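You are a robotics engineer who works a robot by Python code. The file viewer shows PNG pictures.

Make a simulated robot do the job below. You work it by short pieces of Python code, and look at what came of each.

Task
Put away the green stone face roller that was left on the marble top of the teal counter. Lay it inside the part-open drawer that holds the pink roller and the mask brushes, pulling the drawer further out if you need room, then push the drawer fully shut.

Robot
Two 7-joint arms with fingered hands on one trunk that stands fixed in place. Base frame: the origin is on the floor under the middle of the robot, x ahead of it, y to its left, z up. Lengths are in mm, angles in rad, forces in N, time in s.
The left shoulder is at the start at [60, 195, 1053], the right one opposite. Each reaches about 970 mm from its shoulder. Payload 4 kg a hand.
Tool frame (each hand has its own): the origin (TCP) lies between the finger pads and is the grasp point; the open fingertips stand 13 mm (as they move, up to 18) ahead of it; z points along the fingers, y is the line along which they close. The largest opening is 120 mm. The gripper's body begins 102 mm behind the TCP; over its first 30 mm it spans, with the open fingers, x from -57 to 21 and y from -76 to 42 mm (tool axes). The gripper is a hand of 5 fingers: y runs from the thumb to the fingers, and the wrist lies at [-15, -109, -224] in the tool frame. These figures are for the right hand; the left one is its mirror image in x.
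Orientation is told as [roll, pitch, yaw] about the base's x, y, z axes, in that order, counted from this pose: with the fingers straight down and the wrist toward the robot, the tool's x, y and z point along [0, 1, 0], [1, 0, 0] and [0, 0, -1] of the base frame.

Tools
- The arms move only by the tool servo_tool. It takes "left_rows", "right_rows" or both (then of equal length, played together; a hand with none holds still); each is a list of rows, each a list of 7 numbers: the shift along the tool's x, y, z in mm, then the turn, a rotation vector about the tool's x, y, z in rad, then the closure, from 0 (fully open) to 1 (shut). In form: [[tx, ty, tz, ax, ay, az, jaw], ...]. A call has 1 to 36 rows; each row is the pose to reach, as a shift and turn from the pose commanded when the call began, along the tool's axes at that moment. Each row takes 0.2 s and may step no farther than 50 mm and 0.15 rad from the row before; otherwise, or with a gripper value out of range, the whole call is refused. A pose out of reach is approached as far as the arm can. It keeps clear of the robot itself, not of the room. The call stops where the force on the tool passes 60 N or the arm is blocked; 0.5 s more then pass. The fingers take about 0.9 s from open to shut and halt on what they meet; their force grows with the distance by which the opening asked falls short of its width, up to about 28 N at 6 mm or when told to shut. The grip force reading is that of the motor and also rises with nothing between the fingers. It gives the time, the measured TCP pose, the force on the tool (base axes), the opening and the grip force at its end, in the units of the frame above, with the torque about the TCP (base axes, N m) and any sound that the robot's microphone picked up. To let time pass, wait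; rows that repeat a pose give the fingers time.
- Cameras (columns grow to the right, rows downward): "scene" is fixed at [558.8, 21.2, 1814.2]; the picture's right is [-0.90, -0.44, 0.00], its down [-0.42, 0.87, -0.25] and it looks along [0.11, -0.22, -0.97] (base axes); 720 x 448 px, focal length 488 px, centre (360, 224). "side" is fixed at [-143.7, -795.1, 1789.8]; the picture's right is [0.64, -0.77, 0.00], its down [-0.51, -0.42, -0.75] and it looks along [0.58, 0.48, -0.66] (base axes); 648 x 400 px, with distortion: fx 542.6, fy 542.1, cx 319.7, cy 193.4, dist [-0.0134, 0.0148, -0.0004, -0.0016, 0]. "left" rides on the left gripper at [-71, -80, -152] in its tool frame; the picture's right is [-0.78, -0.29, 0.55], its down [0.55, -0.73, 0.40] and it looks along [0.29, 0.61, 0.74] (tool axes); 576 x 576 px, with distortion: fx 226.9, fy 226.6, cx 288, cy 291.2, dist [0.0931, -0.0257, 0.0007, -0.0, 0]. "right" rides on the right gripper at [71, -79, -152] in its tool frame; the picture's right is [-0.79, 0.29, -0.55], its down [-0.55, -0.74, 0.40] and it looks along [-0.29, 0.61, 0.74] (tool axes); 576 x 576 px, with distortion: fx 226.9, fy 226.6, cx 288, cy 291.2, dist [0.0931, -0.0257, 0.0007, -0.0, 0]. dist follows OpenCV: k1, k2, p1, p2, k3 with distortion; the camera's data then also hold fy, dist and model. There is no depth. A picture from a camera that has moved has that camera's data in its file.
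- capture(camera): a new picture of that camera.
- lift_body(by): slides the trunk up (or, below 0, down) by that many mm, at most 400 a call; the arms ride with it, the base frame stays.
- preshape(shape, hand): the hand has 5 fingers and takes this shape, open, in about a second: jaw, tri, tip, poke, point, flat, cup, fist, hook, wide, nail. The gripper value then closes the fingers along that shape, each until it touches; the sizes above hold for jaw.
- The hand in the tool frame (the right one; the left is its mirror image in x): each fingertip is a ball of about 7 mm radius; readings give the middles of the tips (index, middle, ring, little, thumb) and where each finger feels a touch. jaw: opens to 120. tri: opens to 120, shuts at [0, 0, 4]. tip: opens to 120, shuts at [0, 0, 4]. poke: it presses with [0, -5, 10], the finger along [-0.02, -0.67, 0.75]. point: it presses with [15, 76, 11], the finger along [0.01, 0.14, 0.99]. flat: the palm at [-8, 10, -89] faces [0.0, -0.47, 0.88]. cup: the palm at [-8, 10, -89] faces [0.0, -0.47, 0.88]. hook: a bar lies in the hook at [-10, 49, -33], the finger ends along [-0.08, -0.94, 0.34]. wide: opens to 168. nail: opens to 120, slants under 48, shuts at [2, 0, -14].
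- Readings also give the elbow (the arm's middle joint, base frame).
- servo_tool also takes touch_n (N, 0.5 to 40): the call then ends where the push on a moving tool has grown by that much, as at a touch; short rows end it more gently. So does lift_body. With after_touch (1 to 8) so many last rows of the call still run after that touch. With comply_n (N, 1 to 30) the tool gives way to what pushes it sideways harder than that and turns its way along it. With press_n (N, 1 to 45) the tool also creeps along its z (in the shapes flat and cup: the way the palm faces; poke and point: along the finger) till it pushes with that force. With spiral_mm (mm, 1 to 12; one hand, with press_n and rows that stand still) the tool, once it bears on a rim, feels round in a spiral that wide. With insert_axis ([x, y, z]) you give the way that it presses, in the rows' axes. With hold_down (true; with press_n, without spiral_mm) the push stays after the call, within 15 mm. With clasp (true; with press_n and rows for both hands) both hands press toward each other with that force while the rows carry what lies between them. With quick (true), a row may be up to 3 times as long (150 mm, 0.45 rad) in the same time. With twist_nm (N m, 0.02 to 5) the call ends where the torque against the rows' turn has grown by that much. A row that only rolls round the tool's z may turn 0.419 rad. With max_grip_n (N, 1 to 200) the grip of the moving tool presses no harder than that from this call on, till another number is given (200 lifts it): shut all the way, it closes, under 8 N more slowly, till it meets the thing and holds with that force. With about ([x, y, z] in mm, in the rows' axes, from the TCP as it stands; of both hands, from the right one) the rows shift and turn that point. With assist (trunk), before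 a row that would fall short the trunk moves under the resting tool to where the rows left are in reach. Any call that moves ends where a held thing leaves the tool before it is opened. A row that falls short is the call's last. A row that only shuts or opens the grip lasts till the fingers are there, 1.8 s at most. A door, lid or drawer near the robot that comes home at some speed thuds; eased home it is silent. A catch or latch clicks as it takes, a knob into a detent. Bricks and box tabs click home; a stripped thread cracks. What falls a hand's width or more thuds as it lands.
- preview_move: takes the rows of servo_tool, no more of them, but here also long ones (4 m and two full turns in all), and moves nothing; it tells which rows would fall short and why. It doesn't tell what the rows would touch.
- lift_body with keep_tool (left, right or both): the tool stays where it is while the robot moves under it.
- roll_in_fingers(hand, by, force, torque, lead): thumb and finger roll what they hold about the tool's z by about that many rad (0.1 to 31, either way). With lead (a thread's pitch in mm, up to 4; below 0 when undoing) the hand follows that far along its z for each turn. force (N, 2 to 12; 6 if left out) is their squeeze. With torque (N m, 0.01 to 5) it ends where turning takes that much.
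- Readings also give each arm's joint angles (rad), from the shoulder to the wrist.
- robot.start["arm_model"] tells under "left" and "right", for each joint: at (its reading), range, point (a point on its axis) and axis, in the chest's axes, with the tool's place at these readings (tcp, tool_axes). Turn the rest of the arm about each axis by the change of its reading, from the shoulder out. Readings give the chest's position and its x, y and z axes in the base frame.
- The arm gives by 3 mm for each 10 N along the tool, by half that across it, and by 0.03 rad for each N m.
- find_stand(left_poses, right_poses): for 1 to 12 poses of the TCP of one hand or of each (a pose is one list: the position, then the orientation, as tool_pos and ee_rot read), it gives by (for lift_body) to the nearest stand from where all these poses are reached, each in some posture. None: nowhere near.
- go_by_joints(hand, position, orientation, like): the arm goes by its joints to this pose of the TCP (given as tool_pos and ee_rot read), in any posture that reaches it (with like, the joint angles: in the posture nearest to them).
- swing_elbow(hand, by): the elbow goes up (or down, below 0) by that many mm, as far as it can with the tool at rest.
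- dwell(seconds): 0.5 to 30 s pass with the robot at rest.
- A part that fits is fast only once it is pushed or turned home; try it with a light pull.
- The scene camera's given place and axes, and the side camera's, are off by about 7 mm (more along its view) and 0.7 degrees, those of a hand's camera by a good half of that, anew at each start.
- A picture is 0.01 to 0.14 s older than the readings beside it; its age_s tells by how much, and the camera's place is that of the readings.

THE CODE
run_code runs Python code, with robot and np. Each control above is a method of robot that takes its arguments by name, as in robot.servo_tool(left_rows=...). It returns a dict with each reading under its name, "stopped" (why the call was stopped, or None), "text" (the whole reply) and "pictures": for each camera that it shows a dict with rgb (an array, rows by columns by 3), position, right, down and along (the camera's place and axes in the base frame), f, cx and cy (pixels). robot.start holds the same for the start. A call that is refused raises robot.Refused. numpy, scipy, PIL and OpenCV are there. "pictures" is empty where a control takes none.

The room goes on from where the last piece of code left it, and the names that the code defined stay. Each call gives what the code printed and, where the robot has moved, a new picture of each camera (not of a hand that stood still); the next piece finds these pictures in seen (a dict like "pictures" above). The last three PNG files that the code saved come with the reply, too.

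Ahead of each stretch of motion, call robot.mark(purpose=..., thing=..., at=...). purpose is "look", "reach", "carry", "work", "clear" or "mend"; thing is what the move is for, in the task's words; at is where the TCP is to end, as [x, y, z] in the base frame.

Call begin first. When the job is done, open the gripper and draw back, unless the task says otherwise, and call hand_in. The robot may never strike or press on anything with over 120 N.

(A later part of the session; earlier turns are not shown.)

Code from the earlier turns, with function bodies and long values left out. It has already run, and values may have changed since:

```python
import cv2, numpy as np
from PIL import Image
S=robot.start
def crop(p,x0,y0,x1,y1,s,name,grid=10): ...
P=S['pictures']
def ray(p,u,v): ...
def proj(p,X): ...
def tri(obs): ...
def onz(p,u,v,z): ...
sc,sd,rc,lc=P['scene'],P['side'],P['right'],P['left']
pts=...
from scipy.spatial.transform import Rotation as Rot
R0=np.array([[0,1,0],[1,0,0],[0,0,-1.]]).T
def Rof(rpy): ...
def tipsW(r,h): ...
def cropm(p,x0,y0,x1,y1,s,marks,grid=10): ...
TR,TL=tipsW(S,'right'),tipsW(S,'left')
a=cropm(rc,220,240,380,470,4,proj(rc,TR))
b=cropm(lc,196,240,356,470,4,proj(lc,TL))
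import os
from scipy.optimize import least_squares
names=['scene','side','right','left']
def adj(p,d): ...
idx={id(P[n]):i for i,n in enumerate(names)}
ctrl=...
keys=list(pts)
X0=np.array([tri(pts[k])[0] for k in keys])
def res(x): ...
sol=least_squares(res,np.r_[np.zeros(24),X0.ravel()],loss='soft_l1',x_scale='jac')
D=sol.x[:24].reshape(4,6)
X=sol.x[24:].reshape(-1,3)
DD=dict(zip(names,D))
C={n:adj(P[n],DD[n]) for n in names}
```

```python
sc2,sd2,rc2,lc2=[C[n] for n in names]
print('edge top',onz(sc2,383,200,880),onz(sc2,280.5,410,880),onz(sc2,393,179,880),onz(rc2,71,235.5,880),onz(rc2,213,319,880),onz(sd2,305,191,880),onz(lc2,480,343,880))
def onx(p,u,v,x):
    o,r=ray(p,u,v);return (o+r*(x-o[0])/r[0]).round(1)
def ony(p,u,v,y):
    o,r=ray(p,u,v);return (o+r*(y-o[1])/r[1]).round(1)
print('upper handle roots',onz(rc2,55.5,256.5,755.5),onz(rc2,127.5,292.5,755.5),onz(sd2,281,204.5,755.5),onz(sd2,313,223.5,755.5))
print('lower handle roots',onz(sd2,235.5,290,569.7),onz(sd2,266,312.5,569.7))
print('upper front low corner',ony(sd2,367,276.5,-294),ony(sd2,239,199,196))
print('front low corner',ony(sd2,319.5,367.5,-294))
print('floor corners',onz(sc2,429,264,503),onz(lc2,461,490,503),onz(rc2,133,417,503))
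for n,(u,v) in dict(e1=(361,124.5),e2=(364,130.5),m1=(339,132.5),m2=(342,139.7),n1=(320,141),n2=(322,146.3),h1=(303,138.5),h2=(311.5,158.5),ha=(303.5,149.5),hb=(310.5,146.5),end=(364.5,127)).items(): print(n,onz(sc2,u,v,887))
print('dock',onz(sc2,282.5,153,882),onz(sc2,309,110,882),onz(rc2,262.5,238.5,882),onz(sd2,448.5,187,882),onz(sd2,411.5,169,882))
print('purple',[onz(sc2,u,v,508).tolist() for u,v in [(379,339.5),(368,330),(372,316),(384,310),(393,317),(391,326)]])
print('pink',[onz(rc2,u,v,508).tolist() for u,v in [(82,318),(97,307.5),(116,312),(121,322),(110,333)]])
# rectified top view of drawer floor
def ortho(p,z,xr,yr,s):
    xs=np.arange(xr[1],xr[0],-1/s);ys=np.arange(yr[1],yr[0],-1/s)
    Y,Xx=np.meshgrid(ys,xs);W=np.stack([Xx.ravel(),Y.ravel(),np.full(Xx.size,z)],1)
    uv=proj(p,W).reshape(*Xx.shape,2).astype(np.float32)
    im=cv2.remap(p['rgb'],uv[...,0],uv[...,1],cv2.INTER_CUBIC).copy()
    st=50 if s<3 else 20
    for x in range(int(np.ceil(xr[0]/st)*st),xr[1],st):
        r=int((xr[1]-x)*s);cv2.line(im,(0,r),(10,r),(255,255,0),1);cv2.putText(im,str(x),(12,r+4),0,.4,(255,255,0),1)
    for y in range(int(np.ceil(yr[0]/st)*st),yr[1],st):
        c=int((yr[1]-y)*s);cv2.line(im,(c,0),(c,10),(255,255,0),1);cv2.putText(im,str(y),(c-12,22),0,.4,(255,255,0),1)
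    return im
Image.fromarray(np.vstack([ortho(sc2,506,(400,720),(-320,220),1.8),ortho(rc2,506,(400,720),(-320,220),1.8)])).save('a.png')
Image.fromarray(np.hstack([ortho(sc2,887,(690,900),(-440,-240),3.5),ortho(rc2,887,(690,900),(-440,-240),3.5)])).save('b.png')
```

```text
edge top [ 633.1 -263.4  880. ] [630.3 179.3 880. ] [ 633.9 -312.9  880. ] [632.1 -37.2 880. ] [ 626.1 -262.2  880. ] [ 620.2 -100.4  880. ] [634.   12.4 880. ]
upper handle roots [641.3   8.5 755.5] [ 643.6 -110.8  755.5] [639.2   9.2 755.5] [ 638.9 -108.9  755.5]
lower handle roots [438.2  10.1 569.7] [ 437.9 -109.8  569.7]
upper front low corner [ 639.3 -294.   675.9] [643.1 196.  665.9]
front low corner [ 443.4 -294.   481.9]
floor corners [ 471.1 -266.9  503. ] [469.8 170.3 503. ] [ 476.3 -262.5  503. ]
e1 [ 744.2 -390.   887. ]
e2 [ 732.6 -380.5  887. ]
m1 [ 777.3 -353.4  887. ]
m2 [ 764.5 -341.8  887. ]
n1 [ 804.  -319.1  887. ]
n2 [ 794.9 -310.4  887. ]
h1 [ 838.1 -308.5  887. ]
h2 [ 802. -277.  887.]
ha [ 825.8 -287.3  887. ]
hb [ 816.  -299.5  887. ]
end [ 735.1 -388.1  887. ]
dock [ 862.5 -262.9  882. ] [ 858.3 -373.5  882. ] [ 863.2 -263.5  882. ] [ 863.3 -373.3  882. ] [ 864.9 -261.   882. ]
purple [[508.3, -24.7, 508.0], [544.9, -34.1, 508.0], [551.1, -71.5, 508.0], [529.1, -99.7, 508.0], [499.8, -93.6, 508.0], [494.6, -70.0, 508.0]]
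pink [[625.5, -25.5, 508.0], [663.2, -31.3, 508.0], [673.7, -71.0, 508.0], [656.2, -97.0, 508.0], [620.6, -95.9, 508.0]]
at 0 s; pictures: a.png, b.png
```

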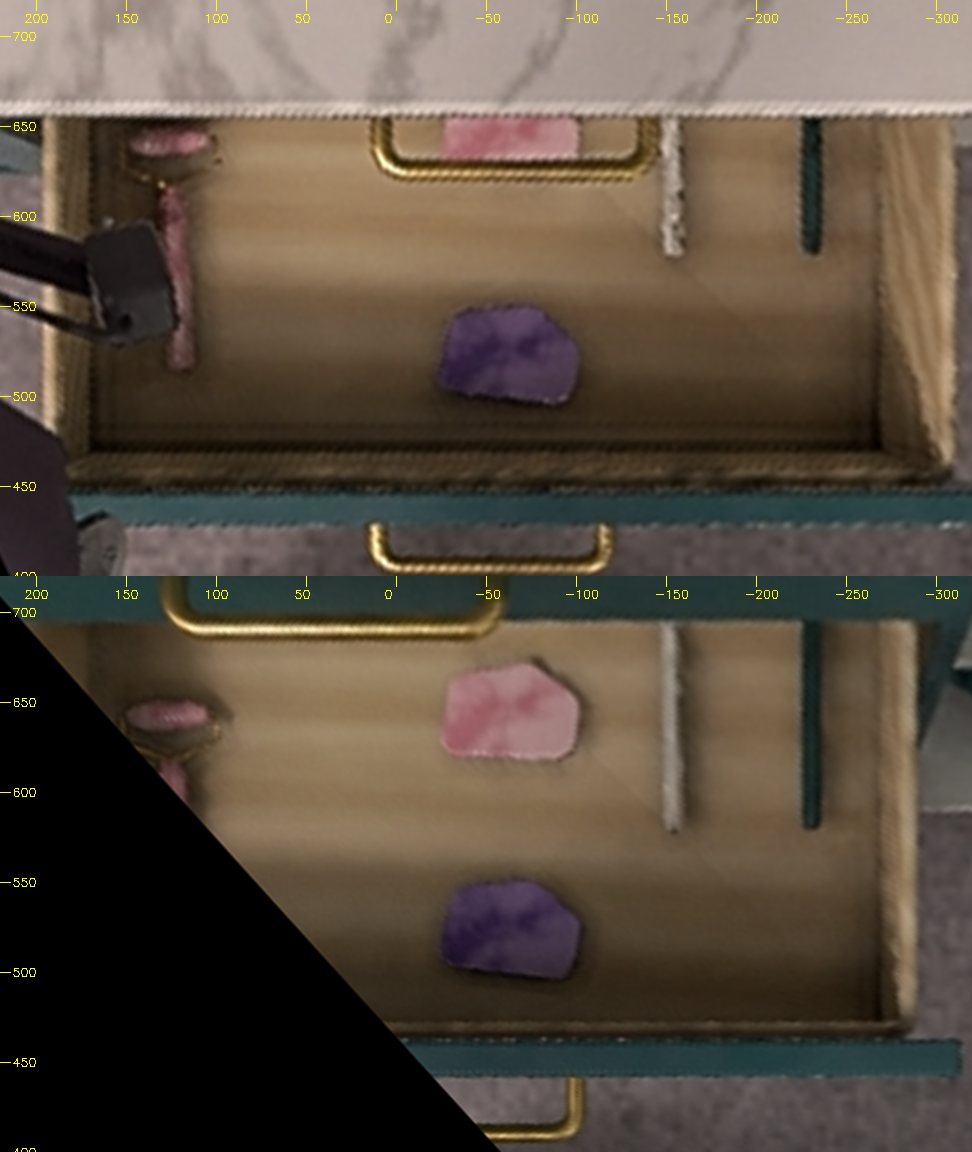

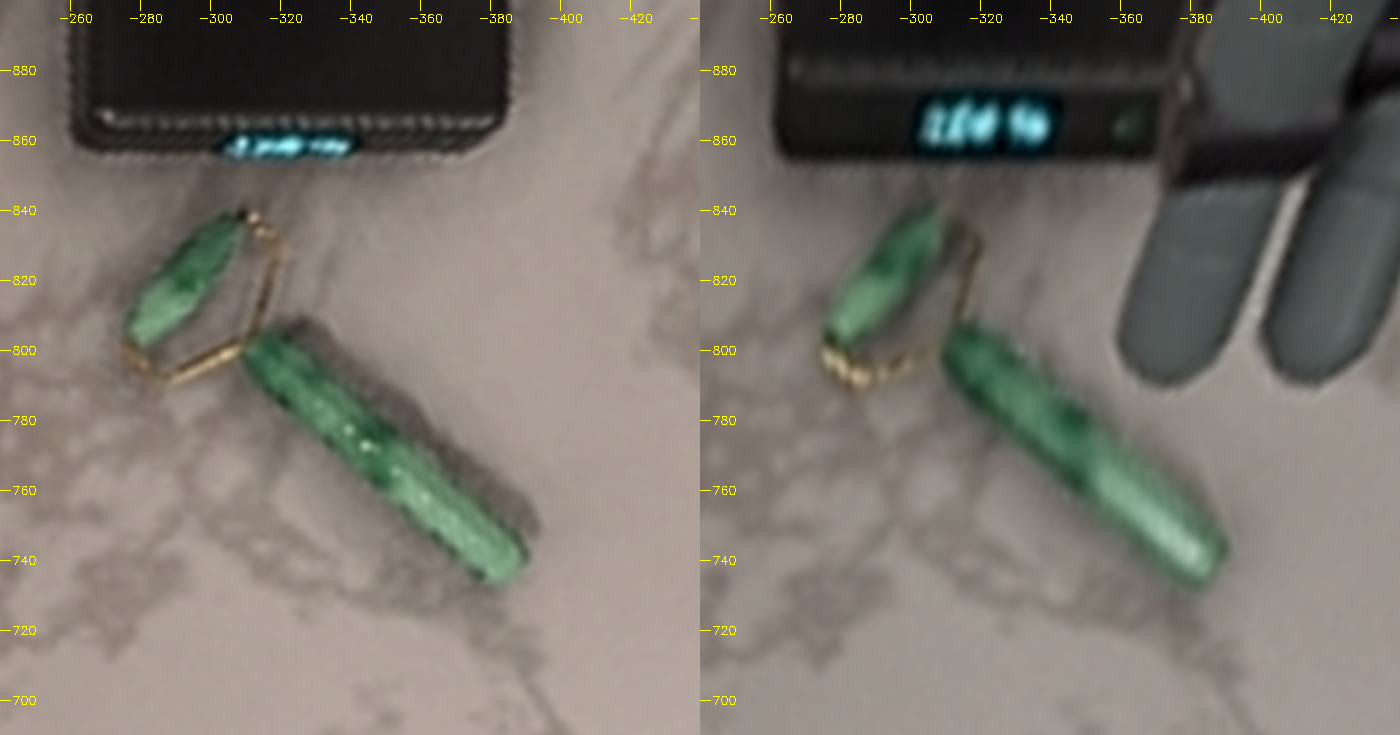

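```python
from scipy.interpolate import CubicSpline, PchipInterpolator
from scipy.spatial.transform import Slerp
last=S
def cur(h='right'):
    return np.array(last[h+'_tool_pos'],float),Rof(last[h+'_ee_rot'])
def torows(poses,p0=None,Rc=None):
    if p0 is None: p0,Rc=cur()
    return [list(Rc.T@(np.array(p,float)-p0))+list(Rot.from_matrix(Rc.T@R).as_rotvec())+[float(j)] for p,R,j in poses]
def path(way,n=None,vmax=42,wmax=0.12,ease=0.25):
    # way: list of (pos, rpy, jaw); smooth curve through them with eased ends
    Pp=np.array([w[0] for w in way],float);E=np.array([w[1] for w in way],float);J=np.array([w[2] for w in way],float)
    d=np.maximum(np.linalg.norm(np.diff(Pp,axis=0),axis=1)/vmax,np.linalg.norm(np.diff(E,axis=0),axis=1)/wmax)
    s=np.r_[0,np.cumsum(d)]
    fp,fe,fj=PchipInterpolator(s,Pp),PchipInterpolator(s,E),PchipInterpolator(s,J)
    ss=np.linspace(0,s[-1],400)
    dl=np.maximum(np.linalg.norm(np.diff(fp(ss),axis=0),axis=1)/vmax,np.linalg.norm(np.diff(fe(ss),axis=0),axis=1)/wmax)
    L=np.r_[0,np.cumsum(dl)]
    if n is None: n=int(np.ceil(L[-1]/(1-ease)))
    t=np.linspace(0,1,401);v=np.clip(np.minimum(t,1-t)/ease,0,1);v=v*v*(3-2*v)*0.9+0.1
    u=np.r_[0,np.cumsum((v[1:]+v[:-1])/2)];u/=u[-1]
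    q=np.interp(np.interp(np.arange(1,n+1)/n,t,u)*L[-1],L,ss)
    return [(fp(k),Rof(fe(k)),float(np.clip(fj(k),0,1))) for k in q]
def show(r,h='right'):
    print('stopped',r['stopped'],'t',r['time'])
    for k in ['tool_pos','ee_rot','contact_force','torque','opening','grasp_force','fingertips','joint angles','elbow']: print(' ',k,r.get(h+'_'+k))
    for l in r['text'].split('\n'):
        if not l.startswith(('left_','right_','time','chest axes')) or 'touch' in l: print(' |',l)
yawg=-np.arctan2(0.66,0.75)
G=np.array([779,-338.,893.5])
p0,_=cur()
way1=[(p0,last['right_ee_rot'],0),((720,-328,1020),(0,0,yawg*0.8),0.5),((779,-338,935),(0,0,yawg),0.62)]
po=path(way1);print(len(po));print(np.array([p for p,_,_ in po]).round(0))
print(robot.preview_move(right_rows=torows(po))['text'])
full=[(G,Rof((0,0,yawg)),.8),((779,-338,960),Rof((0,0,yawg)),.8),((560,-120,960),Rof((0,0,-.2)),.8),((530,20,800),Rof((0,0,0)),.8),((535,20,660),Rof((0,0,0)),.8),((585,20,515),Rof((0,0,0)),.8),
((535,20,660),Rof((0,0,0)),.6),((450,-60,720),Rof((0,-.1,0)),.6),((350,-180,620),Rof((0,-.4,0)),.6),((580,-180,600),Rof((0,-.4,0)),.6)]
print(robot.preview_move(right_rows=torows(full))['text'])
print(Rof((0,-.4,0)))
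```

```text
11
[[ 539. -293. 1116.]
 [ 560. -297. 1111.]
 [ 592. -303. 1100.]
 [ 626. -310. 1085.]
 [ 659. -317. 1067.]
 [ 690. -322. 1045.]
 [ 719. -328. 1021.]
 [ 745. -332.  993.]
 [ 764. -336.  962.]
 [ 776. -337.  942.]
 [ 779. -338.  935.]]
every row is in reach
right fingertips at the last pose, as now bent (base frame): [[832.0, -378.0, 932.0], [821.0, -390.0, 932.0], [810.0, -404.0, 937.0], [801.0, -416.0, 955.0], [728.0, -293.0, 934.0]]
right hand would fall short: row 9, 10 (row 9: joint 4, 5 at its end (1 is at the shoulder); short by 170.0 mm and 0.279 rad; another posture of the arm reaches the last pose; with assist the robot looks for a place from which the rows are in reach)
right fingertips at the last pose, as now bent (base frame): [[643.0, -174.0, 623.0], [643.0, -191.0, 623.0], [642.0, -208.0, 628.0], [636.0, -223.0, 645.0], [518.0, -180.0, 573.0]]
[[ 0.     0.921  0.389]
 [ 1.     0.     0.   ]
 [ 0.     0.389 -0.921]]
at 0 s; pictures: scene, side
```

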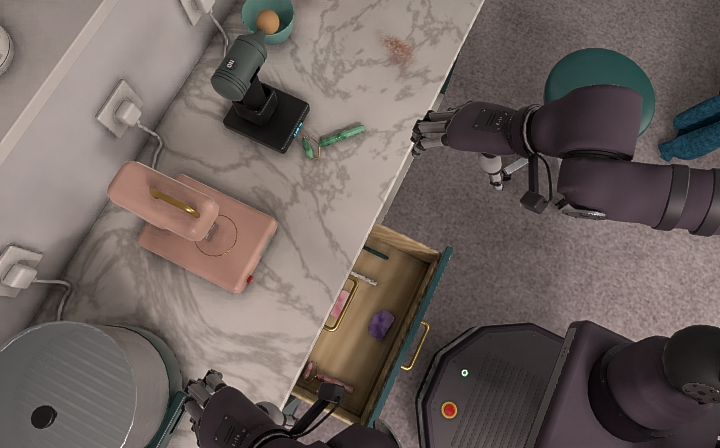

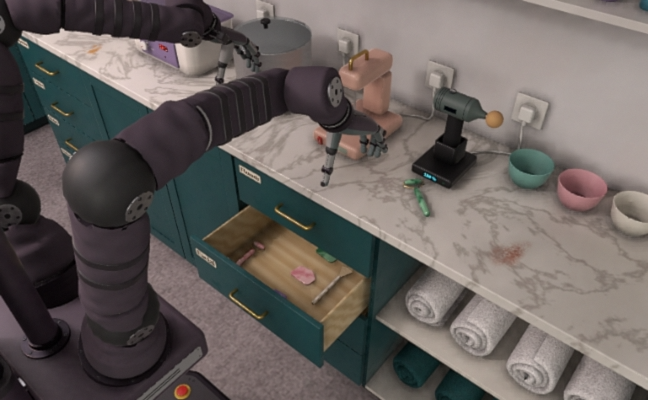

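```python
base=full[:7]
for (y,z,pit,yaw,x0) in [(-180,600,-.4,0,355),(-180,600,-.25,0,355),(-180,600,-.1,0,355),(-50,600,-.3,0,355),(-50,600,-.3,.4,360),(-150,600,-.3,.4,360),(-150,600,-.3,-.4,360),(-50,600,-.3,-.4,360),(-50,590,-.2,0,355)]:
    Rr=Rof((0,pit,yaw))
    pp=base+[((500,0,700),Rof((0,0,0)),.6),((400,y*.7,700),Rof((0,pit*.7,yaw*.7)),.6),((x0,y,z),Rr,.6),((x0+210,y,z),Rr,.6)]
    t=robot.preview_move(right_rows=torows(pp))['text']
    print((y,z,pit,yaw,x0),t.split('\n')[0])
```

```text
(-180, 600, -0.4, 0, 355) right hand would fall short: row 9, 10, 11 (row 9: joint 5 at its end (1 is at the shoulder); short by 81.0 mm and 0.14 rad; another posture of the arm reaches the last pose; with assist the robot looks for a place from which the rows are in reach)
(-180, 600, -0.25, 0, 355) right hand would fall short: row 9, 10, 11 (row 9: joint 4, 5 at its end (1 is at the shoulder); short by 68.0 mm and 0.087 rad; another posture of the arm reaches the last pose; with assist the robot looks for a place from which the rows are in reach)
(-180, 600, -0.1, 0, 355) right hand would fall short: row 9, 10, 11 (row 9: joint 4, 5 at its end (1 is at the shoulder); short by 49.0 mm and 0.017 rad; another posture of the arm reaches the last pose; with assist the robot looks for a place from which the rows are in reach)
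(-50, 600, -0.3, 0, 355) right hand would fall short: row 9, 10, 11 (row 9: joint 4, 5 at its end (1 is at the shoulder); short by 19.0 mm and 0.035 rad; another posture of the arm reaches the last pose; with assist the robot looks for a place from which the rows are in reach)
(-50, 600, -0.3, 0.4, 360) right hand would fall short: row 9, 10, 11 (row 9: joint 5 at its end (1 is at the shoulder); short by 52.0 mm and 0.175 rad; another posture of the arm reaches the last pose; with assist the robot looks for a place from which the rows are in reach)
(-150, 600, -0.3, 0.4, 360) right hand would fall short: row 9, 10, 11 (row 9: joint 5 at its end (1 is at the shoulder); short by 84.0 mm and 0.209 rad; another posture of the arm reaches the last pose; with assist the robot looks for a place from which the rows are in reach)
(-150, 600, -0.3, -0.4, 360) right hand would fall short: row 9, 10, 11 (row 9: joint 4, 5 at its end (1 is at the shoulder); short by 37.0 mm and 0.087 rad; another posture of the arm reaches the last pose; with assist the robot looks for a place from which the rows are in reach)
(-50, 600, -0.3, -0.4, 360) right hand would fall short: row 9, 10, 11 (row 9: the arm would meet the robot's body; short by 6.0 mm and 0.017 rad; another posture of the arm reaches the last pose; with assist the robot looks for a place from which the rows are in reach)
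(-50, 590, -0.2, 0, 355) right hand would fall short: row 9, 10, 11 (row 9: joint 4, 5 at its end (1 is at the shoulder); short by 12.0 mm and 0.017 rad; another posture of the arm reaches the last pose; with assist the robot looks for a place from which the rows are in reach)
at 0 s; pictures: scene, side
```

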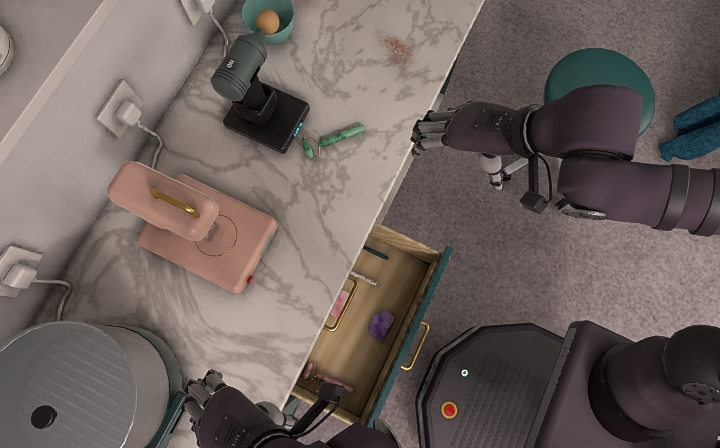

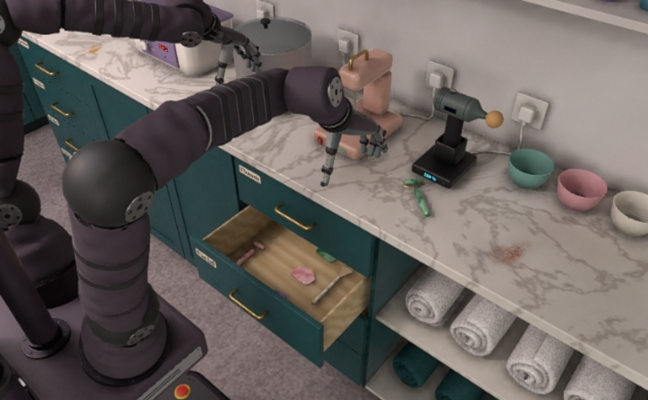

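```python
AM=S['arm_model']['right']
def fk(q,chest=None):
    if chest is None: chest=np.array(last['chest position'])
    Rm=np.eye(3);t=np.zeros(3);pts_=[]
    for i in range(7):
        p=np.array(AM['point'][i]);a=np.array(AM['axis'][i]);a=a/np.linalg.norm(a)
        pts_.append(Rm@p+t+chest)
        Ri=Rot.from_rotvec(a*(q[i]-AM['at'][i])).as_matrix()
        t=Rm@(p-Ri@p)+t;Rm=Rm@Ri
    return Rm@np.array(AM['tcp'])+t+chest,Rm@np.array(AM['tool_axes']).T,np.array(pts_)
def ik(p,R,q0,chest=None,w=2.0):
    def f(q):
        a,b,_=fk(q,chest)
        return np.r_[a-p,300*Rot.from_matrix(R.T@b).as_rotvec(),w*(q-q0)]
    return least_squares(f,q0).x
def sim(poses,q0=None,chest=None,every=3):
    q=np.array(last['right_joint angles'] if q0 is None else q0)
    for i,(p,R,j) in enumerate(poses):
        q=ik(np.array(p,float),R,q,chest)
        if every and i%every==0: print(np.round(p),q.round(2),fk(q,chest)[2][3].round())
    return q
q=sim(po)
way=[(G,(0,0,yawg),.8),((779,-338,960),(0,0,yawg),.8),((560,-120,960),(0,0,-.2),.8),((530,20,800),(0,0,0),.8),((535,20,660),(0,0,0),.8),((585,20,515),(0,0,0),.8)]
q1=sim(path(way),q)
way=[((585,20,515),(0,0,0),.8),((535,20,660),(0,0,0),.6),((500,10,700),(0,0,0),.6),((400,-30,700),(0,-.2,0),.6),((355,-50,600),(0,-.3,0),.6),((565,-50,600),(0,-.3,0),.6)]
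q2=sim(path(way),q1,every=2)
```

```text
[ 539. -293. 1116.] [ 0.13 -0.08  0.25  1.99 -0.57  0.67  0.37] [  69. -308. 1389.]
[ 626. -310. 1085.] [ 0.1   0.17  0.2   1.83 -0.92  0.71  0.87] [ 157. -313. 1373.]
[ 719. -328. 1021.] [ 0.04  0.5   0.09  1.56 -1.11  0.78  1.21] [ 262. -299. 1325.]
[ 776. -337.  942.] [ 0.04  0.76  0.03  1.34 -1.16  0.79  1.36] [ 330. -282. 1265.]
[ 779. -338.  898.] [ 0.05  0.82 -0.01  1.36 -1.21  0.72  1.45] [ 343. -280. 1249.]
[ 779. -338.  941.] [ 0.04  0.78  0.04  1.32 -1.16  0.8   1.36] [ 333. -281. 1262.]
[ 714. -286.  960.] [-0.02  0.55  0.02  1.69 -1.26  0.7   1.47] [ 276. -284. 1319.]
[ 625. -205.  960.] [-0.11  0.35  0.04  2.09 -1.45  0.61  1.64] [ 214. -286. 1359.]
[ 556. -109.  958.] [-0.21  0.27  0.12  2.3  -1.55  0.61  1.75] [ 185. -277. 1374.]
[536. -17. 886.] [-0.26  0.49  0.16  2.32 -1.88  0.63  2.09] [ 249. -242. 1349.]
[530.  20. 775.] [-0.19  0.8   0.16  2.26 -2.27  0.74  2.39] [ 333. -215. 1279.]
[535.  20. 655.] [-0.09  1.12  0.11  2.1  -2.54  0.84  2.54] [ 392. -203. 1177.]
[564.  20. 558.] [-0.04  1.38  0.06  1.82 -2.64  0.8   2.57] [ 413. -191. 1087.]
[583.  20. 519.] [-0.02  1.49  0.04  1.67 -2.66  0.75  2.56] [ 414. -184. 1049.]
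[585.  20. 520.] [-0.02  1.49  0.04  1.67 -2.66  0.75  2.55] [ 414. -184. 1049.]
[580.  20. 551.] [-0.04  1.4   0.05  1.76 -2.63  0.77  2.55] [ 413. -188. 1079.]
[558.  20. 615.] [-0.07  1.23  0.08  1.96 -2.58  0.81  2.54] [ 403. -196. 1140.]
[520.  17. 684.] [-0.11  1.04  0.12  2.19 -2.5   0.85  2.55] [ 380. -208. 1206.]
[452.  -8. 700.] [-0.08  0.99  0.11  2.44 -2.66  1.08  2.71] [ 373. -222. 1217.]
[385. -37. 686.] [-0.09  1.17 -0.02  2.61 -2.86  1.53  2.92] [ 397. -202. 1162.]
[358. -49. 612.] [-0.08  1.47 -0.14  2.48 -2.96  1.74  3.04] [ 413. -170. 1060.]
[421. -50. 600.] [-0.08  1.4  -0.15  2.35 -2.99  1.55  3.  ] [ 413. -183. 1084.]
[498. -50. 600.] [-0.07  1.32 -0.15  2.19 -3.    1.31  2.96] [ 410. -195. 1110.]
[549. -50. 600.] [-0.06  1.29 -0.15  2.07 -2.99  1.17  2.93] [ 408. -200. 1117.]
[565. -50. 600.] [-0.06  1.29 -0.15  2.03 -2.99  1.13  2.92] [ 408. -201. 1118.]
at 0 s; pictures: none, as the robot has not moved
```

```python
for (y,z,pit,yaw,x0,roll) in [(20,595,-.15,0,385,0),(20,595,-.25,0,385,0),(50,595,-.25,0,385,0),(50,595,-.35,0,385,0),(20,595,-.25,-.2,385,0),(20,595,-.25,0,385,.25),(-50,595,-.25,0,385,.3),(20,595,-.35,0,365,.3),(20,595,-.35,0,365,-.3)]:
    Rr=Rof((roll,pit,yaw))
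    pp=base+[((500,20,690),Rof((0,0,0)),.6),((410,y,685),Rof((roll*.7,pit*.7,yaw*.7)),.6),((x0,y,z),Rr,.6),((x0+220,y,z),Rr,.6)]
    t=robot.preview_move(right_rows=torows(pp))['text']
    print((y,z,pit,yaw,x0,roll),t.split('\n')[0][:150])
```

```text
(20, 595, -0.15, 0, 385, 0) every row is in reach
(20, 595, -0.25, 0, 385, 0) right hand would fall short: row 10 (row 10: the arm would meet the robot's body; short by 24.0 mm and 0.017 rad; another posture of the arm reaches t
(50, 595, -0.25, 0, 385, 0) right hand would fall short: row 10 (row 10: the arm would meet the robot's body; short by 24.0 mm and 0.017 rad; another posture of the arm reaches t
(50, 595, -0.35, 0, 385, 0) right hand would fall short: row 10 (row 10: the arm would meet the robot's body; short by 58.0 mm and 0.07 rad; another posture of the arm reaches th
(20, 595, -0.25, -0.2, 385, 0) right hand would fall short: row 10 (row 10: the arm would meet the robot's body; short by 47.0 mm and 0.052 rad; another posture of the arm reaches t
(20, 595, -0.25, 0, 385, 0.25) right hand would fall short: row 9, 10, 11 (row 9: joint 5, 7 at its end (1 is at the shoulder); short by 12.0 mm and 0.035 rad; another posture of th
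(-50, 595, -0.25, 0, 385, 0.3) right hand would fall short: row 9, 10, 11 (row 9: joint 5 at its end (1 is at the shoulder); short by 57.0 mm and 0.122 rad; another posture of the a
(20, 595, -0.35, 0, 365, 0.3) right hand would fall short: row 9, 10, 11 (row 9: joint 5, 7 at its end (1 is at the shoulder); short by 31.0 mm and 0.122 rad; another posture of th
(20, 595, -0.35, 0, 365, -0.3) right hand would fall short: row 10, 11 (row 10: the arm would meet the robot's body; short by 86.0 mm and 0.105 rad; another posture of the arm reach
at 0 s; pictures: scene, side
```

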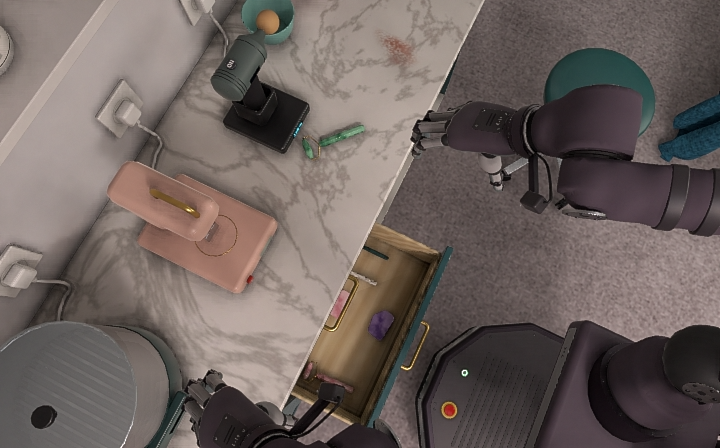

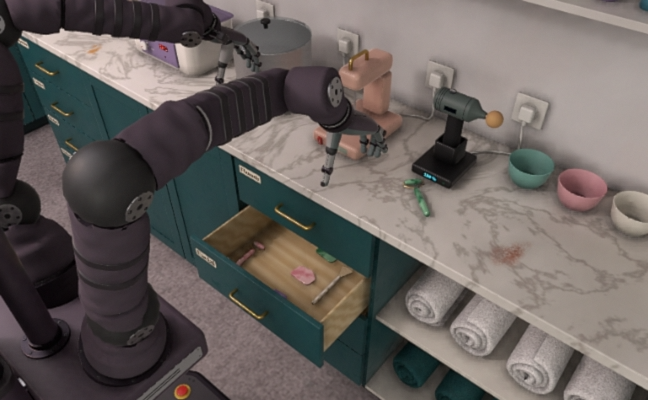

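```python
robot.mark(purpose='reach',thing='green stone face roller',at=[779,-338,894])
last=robot.servo_tool(right_rows=torows(po));show(last)
cmd=(po[-1][0],po[-1][1])
```

```text
stopped None t 3.6
  tool_pos [778.0, -337.7, 937.3]
  ee_rot [-0.002, 0.003, -0.721]
  contact_force [0.3, -0.3, 0.2]
  torque [-0.01, 0.04, 0.01]
  opening 45.8
  grasp_force 0.0
  fingertips [[6.1, 29.7, 5.0], [-10.9, 30.4, 3.3], [-26.9, 31.6, 0.1], [-41.2, 33.5, -14.8], [0.3, -30.6, 4.2]]
  joint angles [0.056, 0.764, 0.054, 1.339, -1.178, 0.799, 1.379]
  elbow [330.4, -285.0, 1262.6]
 | right joints allow a turn about the tool's z of: [0.873, -1.571]
 | trunk travel left (down, up): [-475.0, 115.0]
 | chest position: [2.8, -1.2, 1052.7]
at 4 s; pictures: scene, right, side
```

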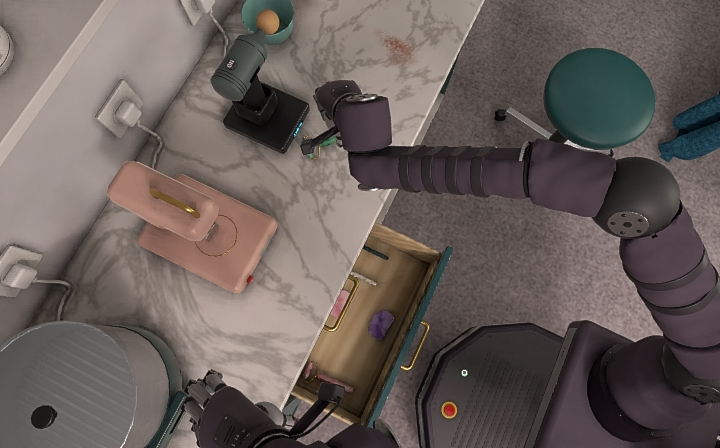

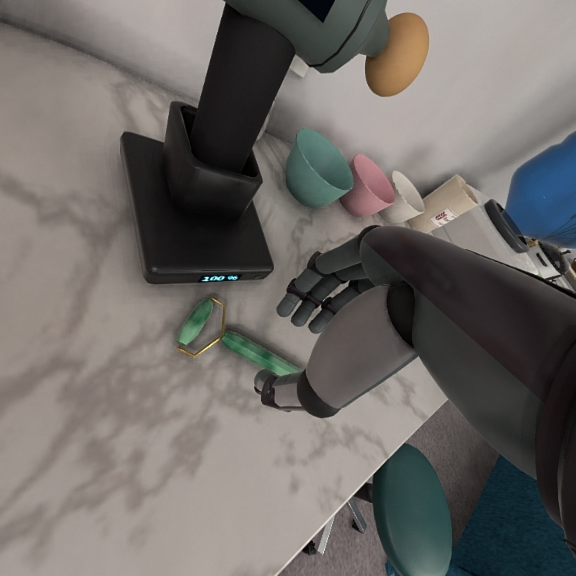

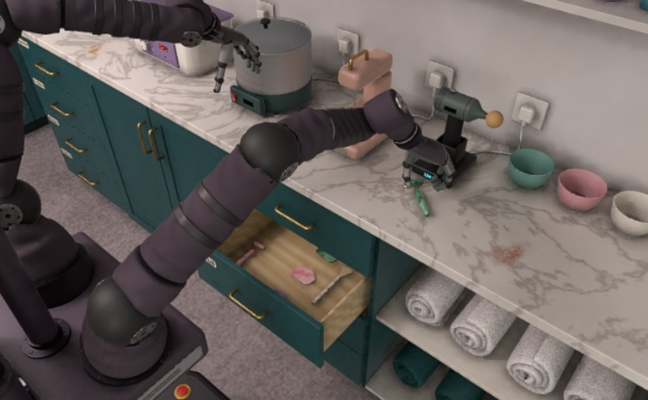

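```python
r1=adj(seen['right'],DD['right'])
mk=proj(r1,np.array([[801.7,-311.8,888],[820.9,-292.8,887],[779,-338,888],[737,-386.2,887],[856.3,-319.5,894.4]]))
mk=np.vstack([mk,proj(r1,tipsW(last,'right'))])
Image.fromarray(cropm(r1,160,260,350,430,6,mk)).save('a.png')
Image.fromarray(ortho(r1,887,(690,900),(-440,-240),3.5)).save('b.png')
```

```text
at 4 s; pictures: t.png, a.png, b.png
```

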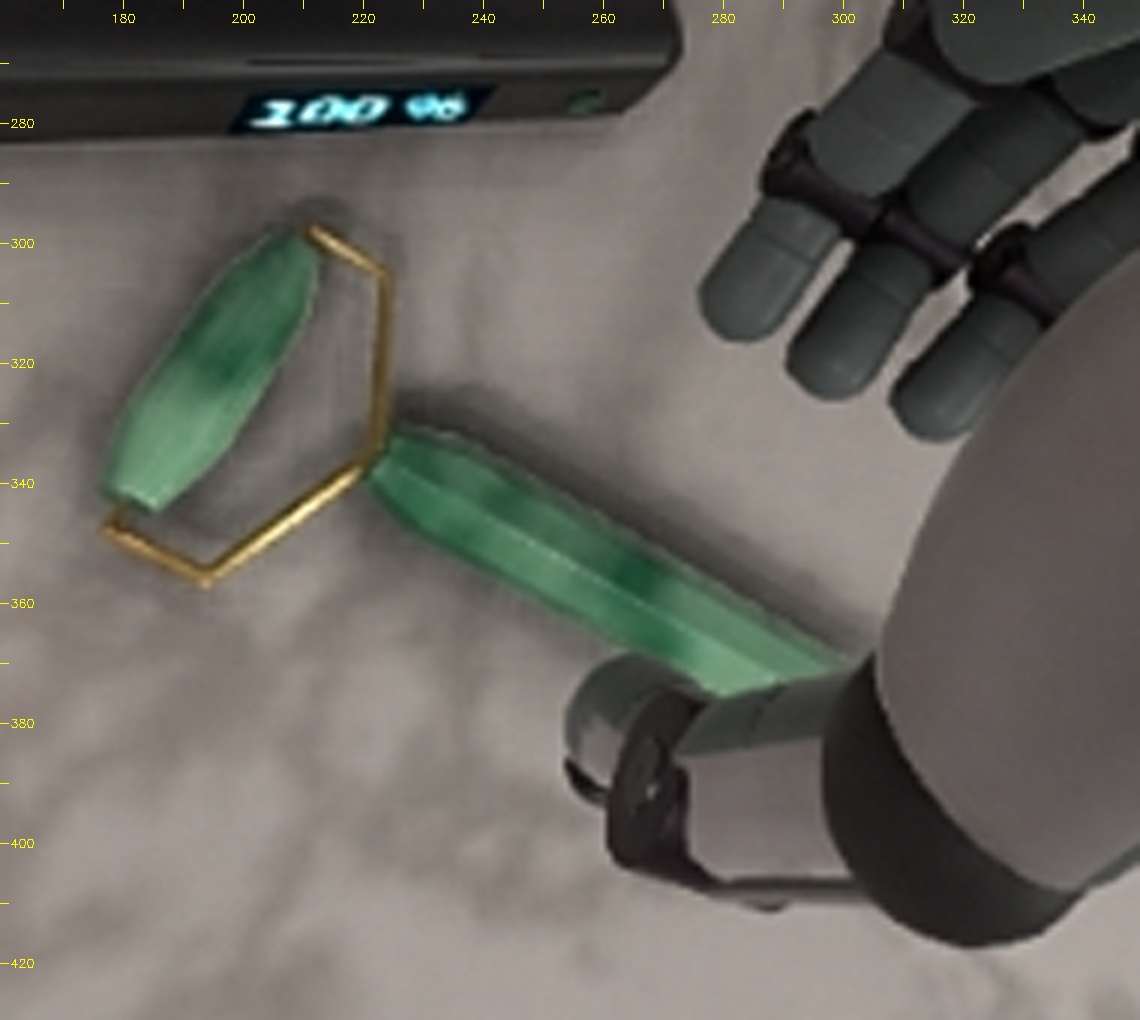

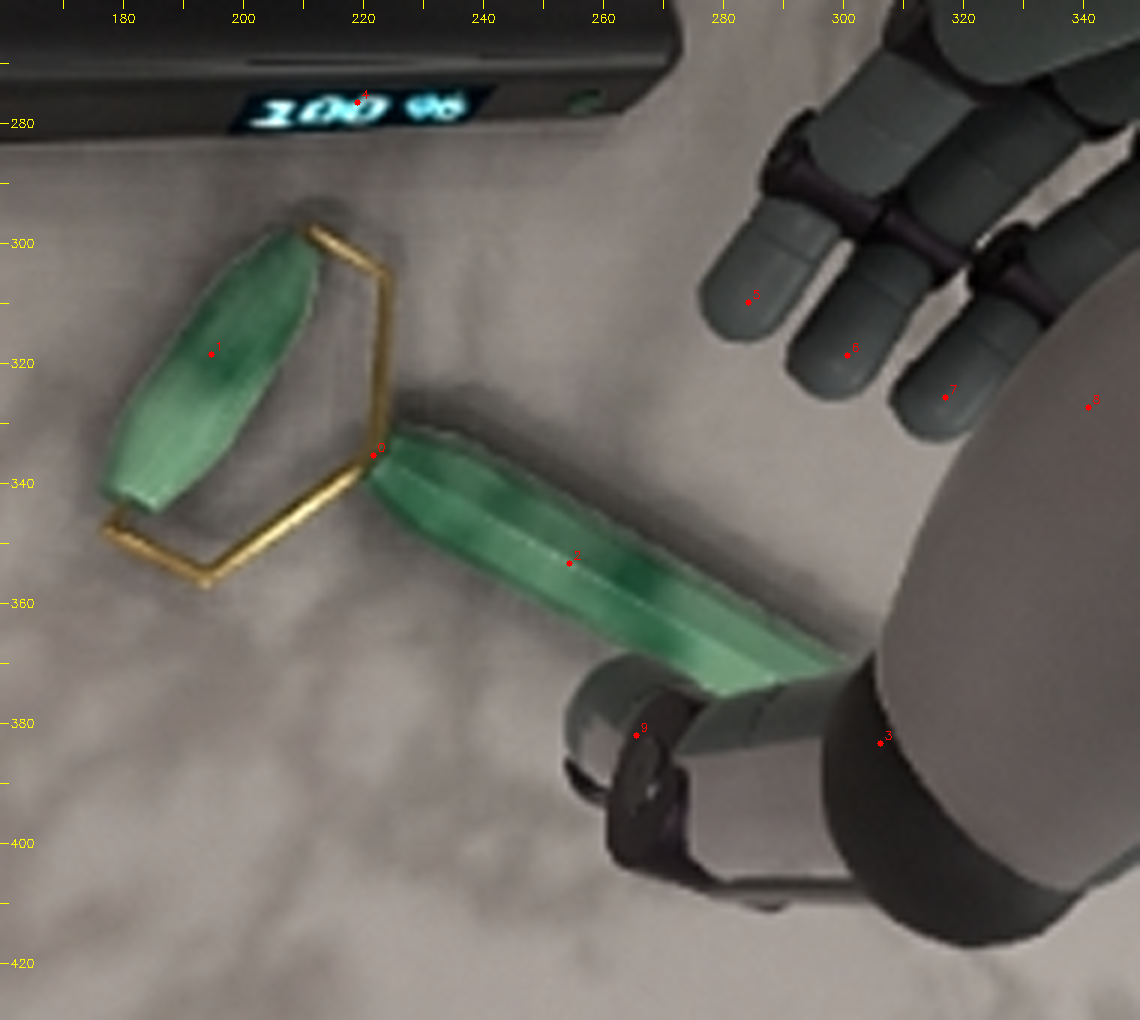

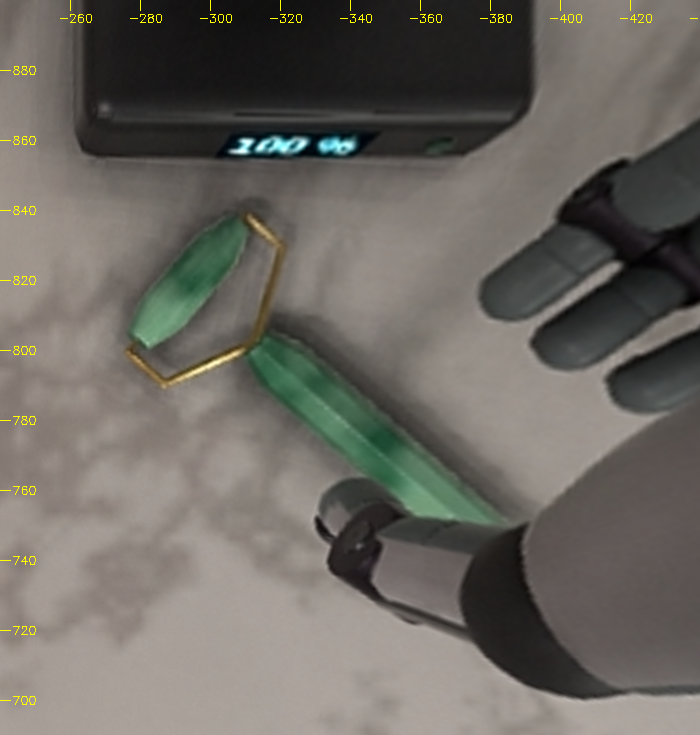

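```python
os.remove('t.png')
Rg=Rof((0,0,yawg))
po2=[((779,-338,z),Rg,j) for z,j in [(925,.65),(912,.68),(902,.70),(897,.70),(894,.70),(891.5,.70),(889,.70)]]
last=robot.servo_tool(right_rows=torows(po2),touch_n=2.5);show(last)
print(tipsW(last,'right').round(1))
```

```text
stopped stopped in row 7 (right hand): the force on the tool changed by as much as was asked; the commanded pose now lies on the row's line, as far along as the tool got t 6.5
  tool_pos [779.2, -338.4, 892.2]
  ee_rot [0.0, -0.005, -0.724]
  contact_force [0.3, -0.3, 0.9]
  torque [0.0, -0.02, 0.0]
  opening 36.7
  grasp_force 0.1
  fingertips [[5.6, 24.9, 4.1], [-11.3, 24.8, 3.9], [-27.0, 25.9, -0.3], [-41.6, 28.6, -15.3], [-0.2, -26.0, 2.9]]
  joint angles [0.068, 0.813, 0.019, 1.384, -1.265, 0.721, 1.491]
  elbow [341.7, -286.7, 1248.2]
 | right_touch: [[9.5, 23.7, 12.9], -, -, -, -]
 | right joints allow a turn about the tool's z of: [0.873, -1.745]
 | trunk travel left (down, up): [-477.0, 113.0]
 | chest position: [3.1, -0.7, 1053.9]
 | stopped in row 7 (right hand): the force on the tool changed by as much as was asked; the commanded pose now lies on the row's line, as far along as the tool got
[[ 801.6 -350.7  888.2]
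 [ 790.3 -363.3  888.4]
 [ 780.7 -375.8  892.6]
 [ 773.  -388.5  907.6]
 [ 759.6 -321.3  889.2]]
at 7 s; pictures: scene, right, side
```

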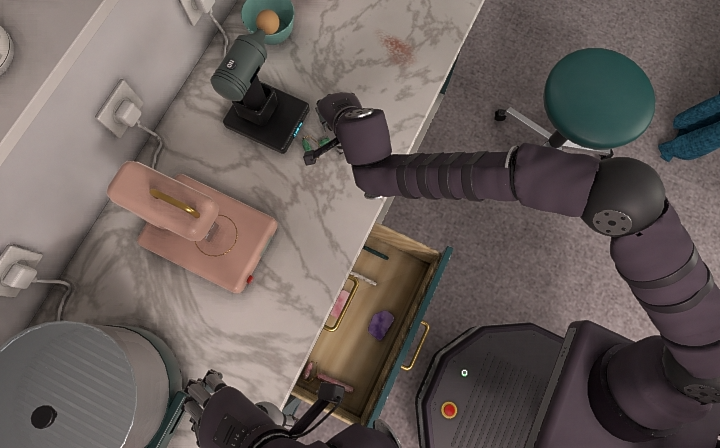

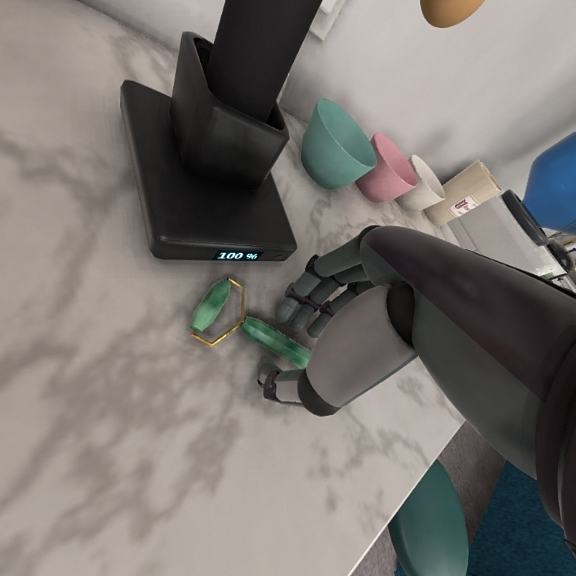

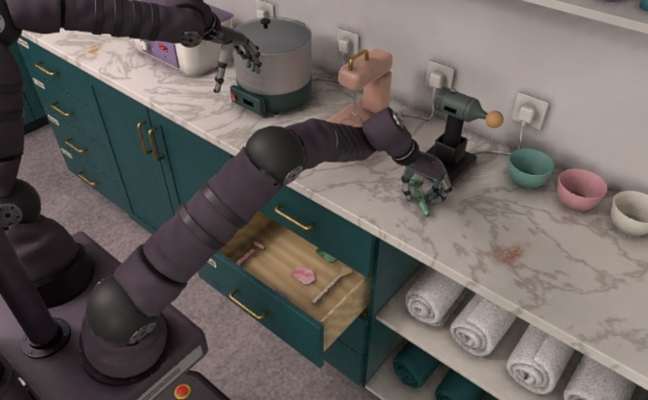

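```python
last=robot.servo_tool(right_rows=[[0,0,-0.5,0,0,0,1.0]],max_grip_n=12);show(last)
Image.fromarray(cv2.resize(robot.capture(camera='right')['pictures']['right']['rgb'][250:430,170:350],None,fx=5,fy=5,interpolation=cv2.INTER_CUBIC)).save('a.png')
```

```text
stopped None t 8.1
  tool_pos [779.1, -338.3, 892.4]
  ee_rot [0.0, -0.003, -0.72]
  contact_force [-0.6, 0.3, 1.0]
  torque [-0.01, 0.0, 0.03]
  opening 11.6
  grasp_force 11.8
  fingertips [[5.9, 11.4, 3.9], [-11.5, 10.2, 4.4], [-27.1, 9.7, 0.0], [-42.2, 6.6, -14.7], [-0.3, -17.2, 3.6]]
  joint angles [0.068, 0.813, 0.019, 1.384, -1.264, 0.723, 1.487]
  elbow [341.7, -286.7, 1248.2]
 | right_touch: [[5.6, 4.8, 5.2], [-10.7, 3.6, 4.9], -, -, [1.4, -12.7, 5.1]]
 | right joints allow a turn about the tool's z of: [0.873, -1.745]
 | trunk travel left (down, up): [-477.0, 113.0]
 | chest position: [3.1, -0.7, 1054.0]
at 8 s; pictures: scene, right, side, a.png
```

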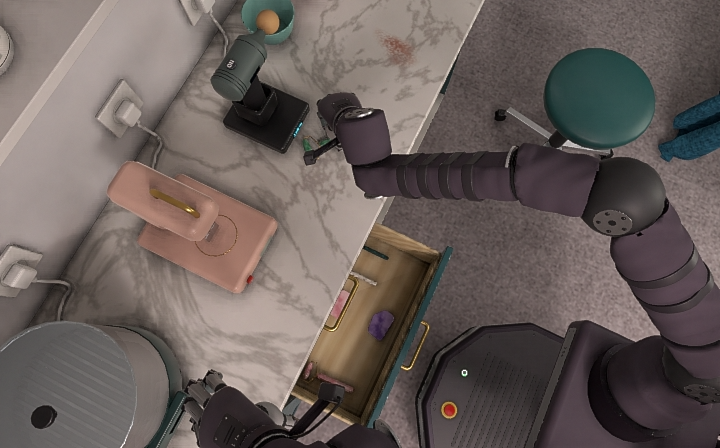

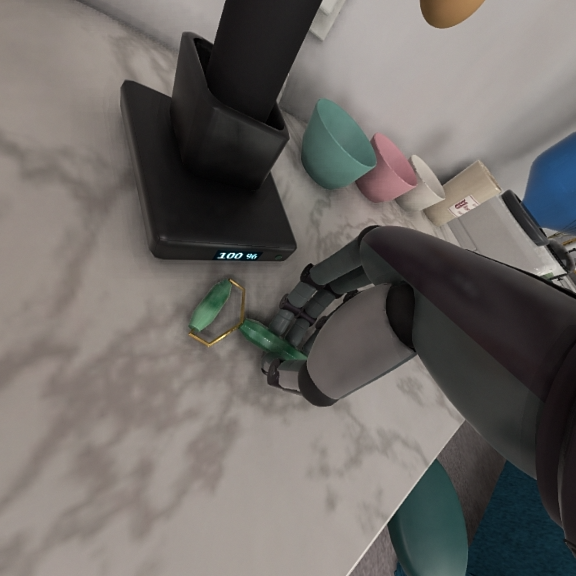

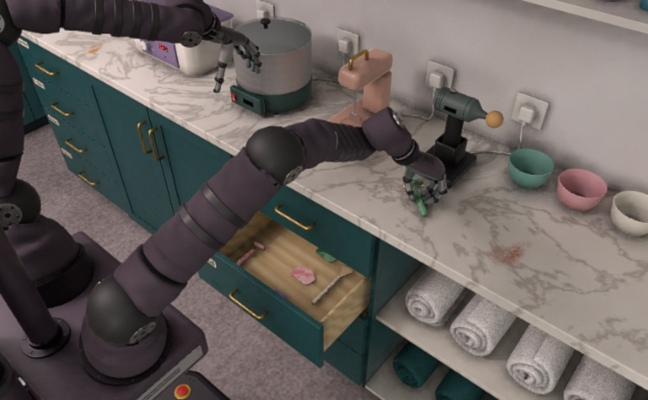

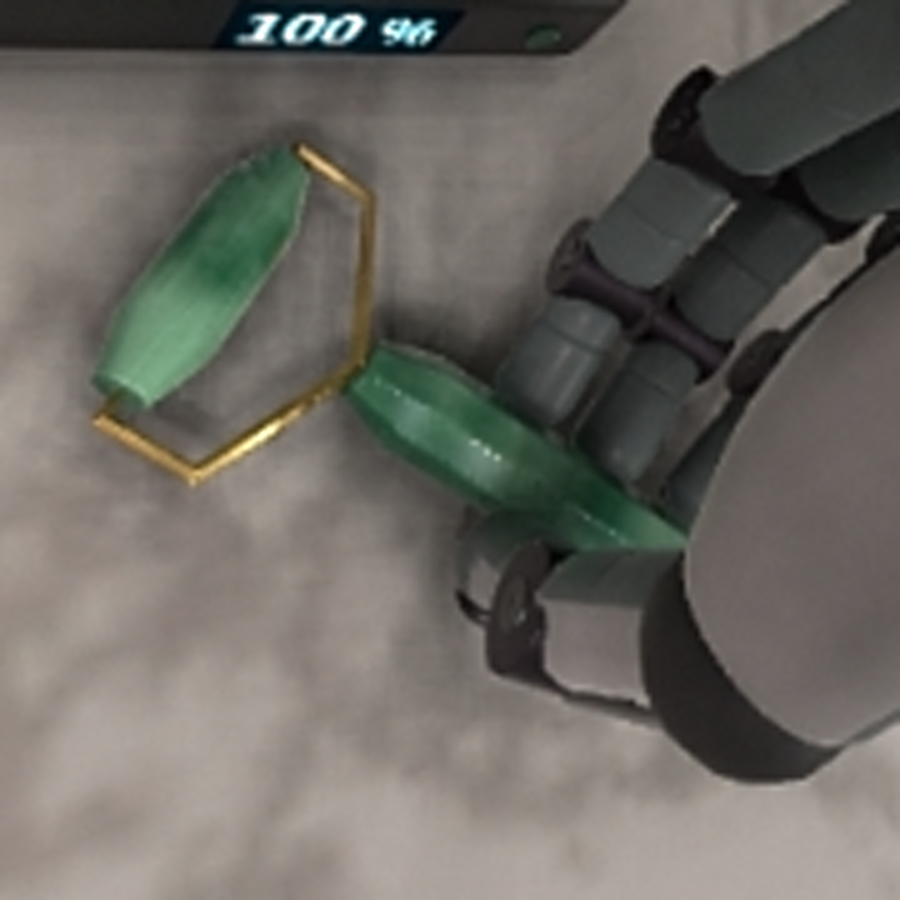

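```python
p0,_=cur();e0=last['right_ee_rot']
way=[(p0,e0,1),((777,-336,925),(0,0,yawg),1),((700,-235,958),(0,0,-.5),1),((580,-85,950),(0,0,-.2),1),((532,5,850),(0,0,-.03),1),((530,25,700),(0,0,0),1)]
po3=path(way,vmax=42,ease=0.25);print(len(po3));print(np.array([p for p,_,_ in po3]).round(0).tolist())
pv=robot.preview_move(right_rows=torows(po3))['text'];print(pv)
if pv.startswith('every row'):
    robot.mark(purpose='carry',thing='green stone face roller',at=[586,25,515])
    last=robot.servo_tool(right_rows=torows(po3));show(last)
```

```text
21
[[779.0, -338.0, 898.0], [779.0, -338.0, 909.0], [775.0, -334.0, 929.0], [759.0, -313.0, 944.0], [736.0, -283.0, 952.0], [712.0, -251.0, 957.0], [687.0, -219.0, 958.0], [661.0, -188.0, 957.0], [635.0, -157.0, 956.0], [609.0, -125.0, 954.0], [585.0, -93.0, 951.0], [565.0, -60.0, 939.0], [549.0, -32.0, 914.0], [537.0, -10.0, 883.0], [532.0, 6.0, 846.0], [531.0, 15.0, 806.0], [530.0, 21.0, 769.0], [530.0, 24.0, 738.0], [530.0, 25.0, 717.0], [530.0, 25.0, 705.0], [530.0, 25.0, 700.0]]
every row is in reach
right fingertips at the last pose, as now bent (base frame): [[542.0, 32.0, 695.0], [541.0, 15.0, 695.0], [540.0, -1.0, 700.0], [538.0, -16.0, 715.0], [514.0, 26.0, 696.0]]
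stopped None t 12.8
  tool_pos [530.8, 27.3, 700.3]
  ee_rot [0.001, 0.004, -0.002]
  contact_force [-0.4, 1.4, -0.3]
  torque [-0.02, -0.01, 0.02]
  opening 8.7
  grasp_force 12.3
  fingertips [[5.9, 9.9, 5.1], [-11.5, 10.2, 4.4], [-26.7, 7.4, 0.3], [-41.4, 8.6, -15.2], [0.6, -15.3, 3.3]]
  joint angles [-0.15, 1.005, 0.117, 2.173, -2.438, 0.808, 2.517]
  elbow [373.5, -198.2, 1221.2]
 | right_touch: [[6.8, 6.3, 5.1], [-11.1, 4.4, 4.5], [-26.6, 2.8, 3.9], -, [0.0, -8.5, 3.8]]
 | right joints allow a turn about the tool's z of: [2.793, -6.283]
 | trunk travel left (down, up): [-477.0, 113.0]
 | chest position: [1.7, -0.0, 1054.4]
at 13 s; pictures: scene, right, side
```

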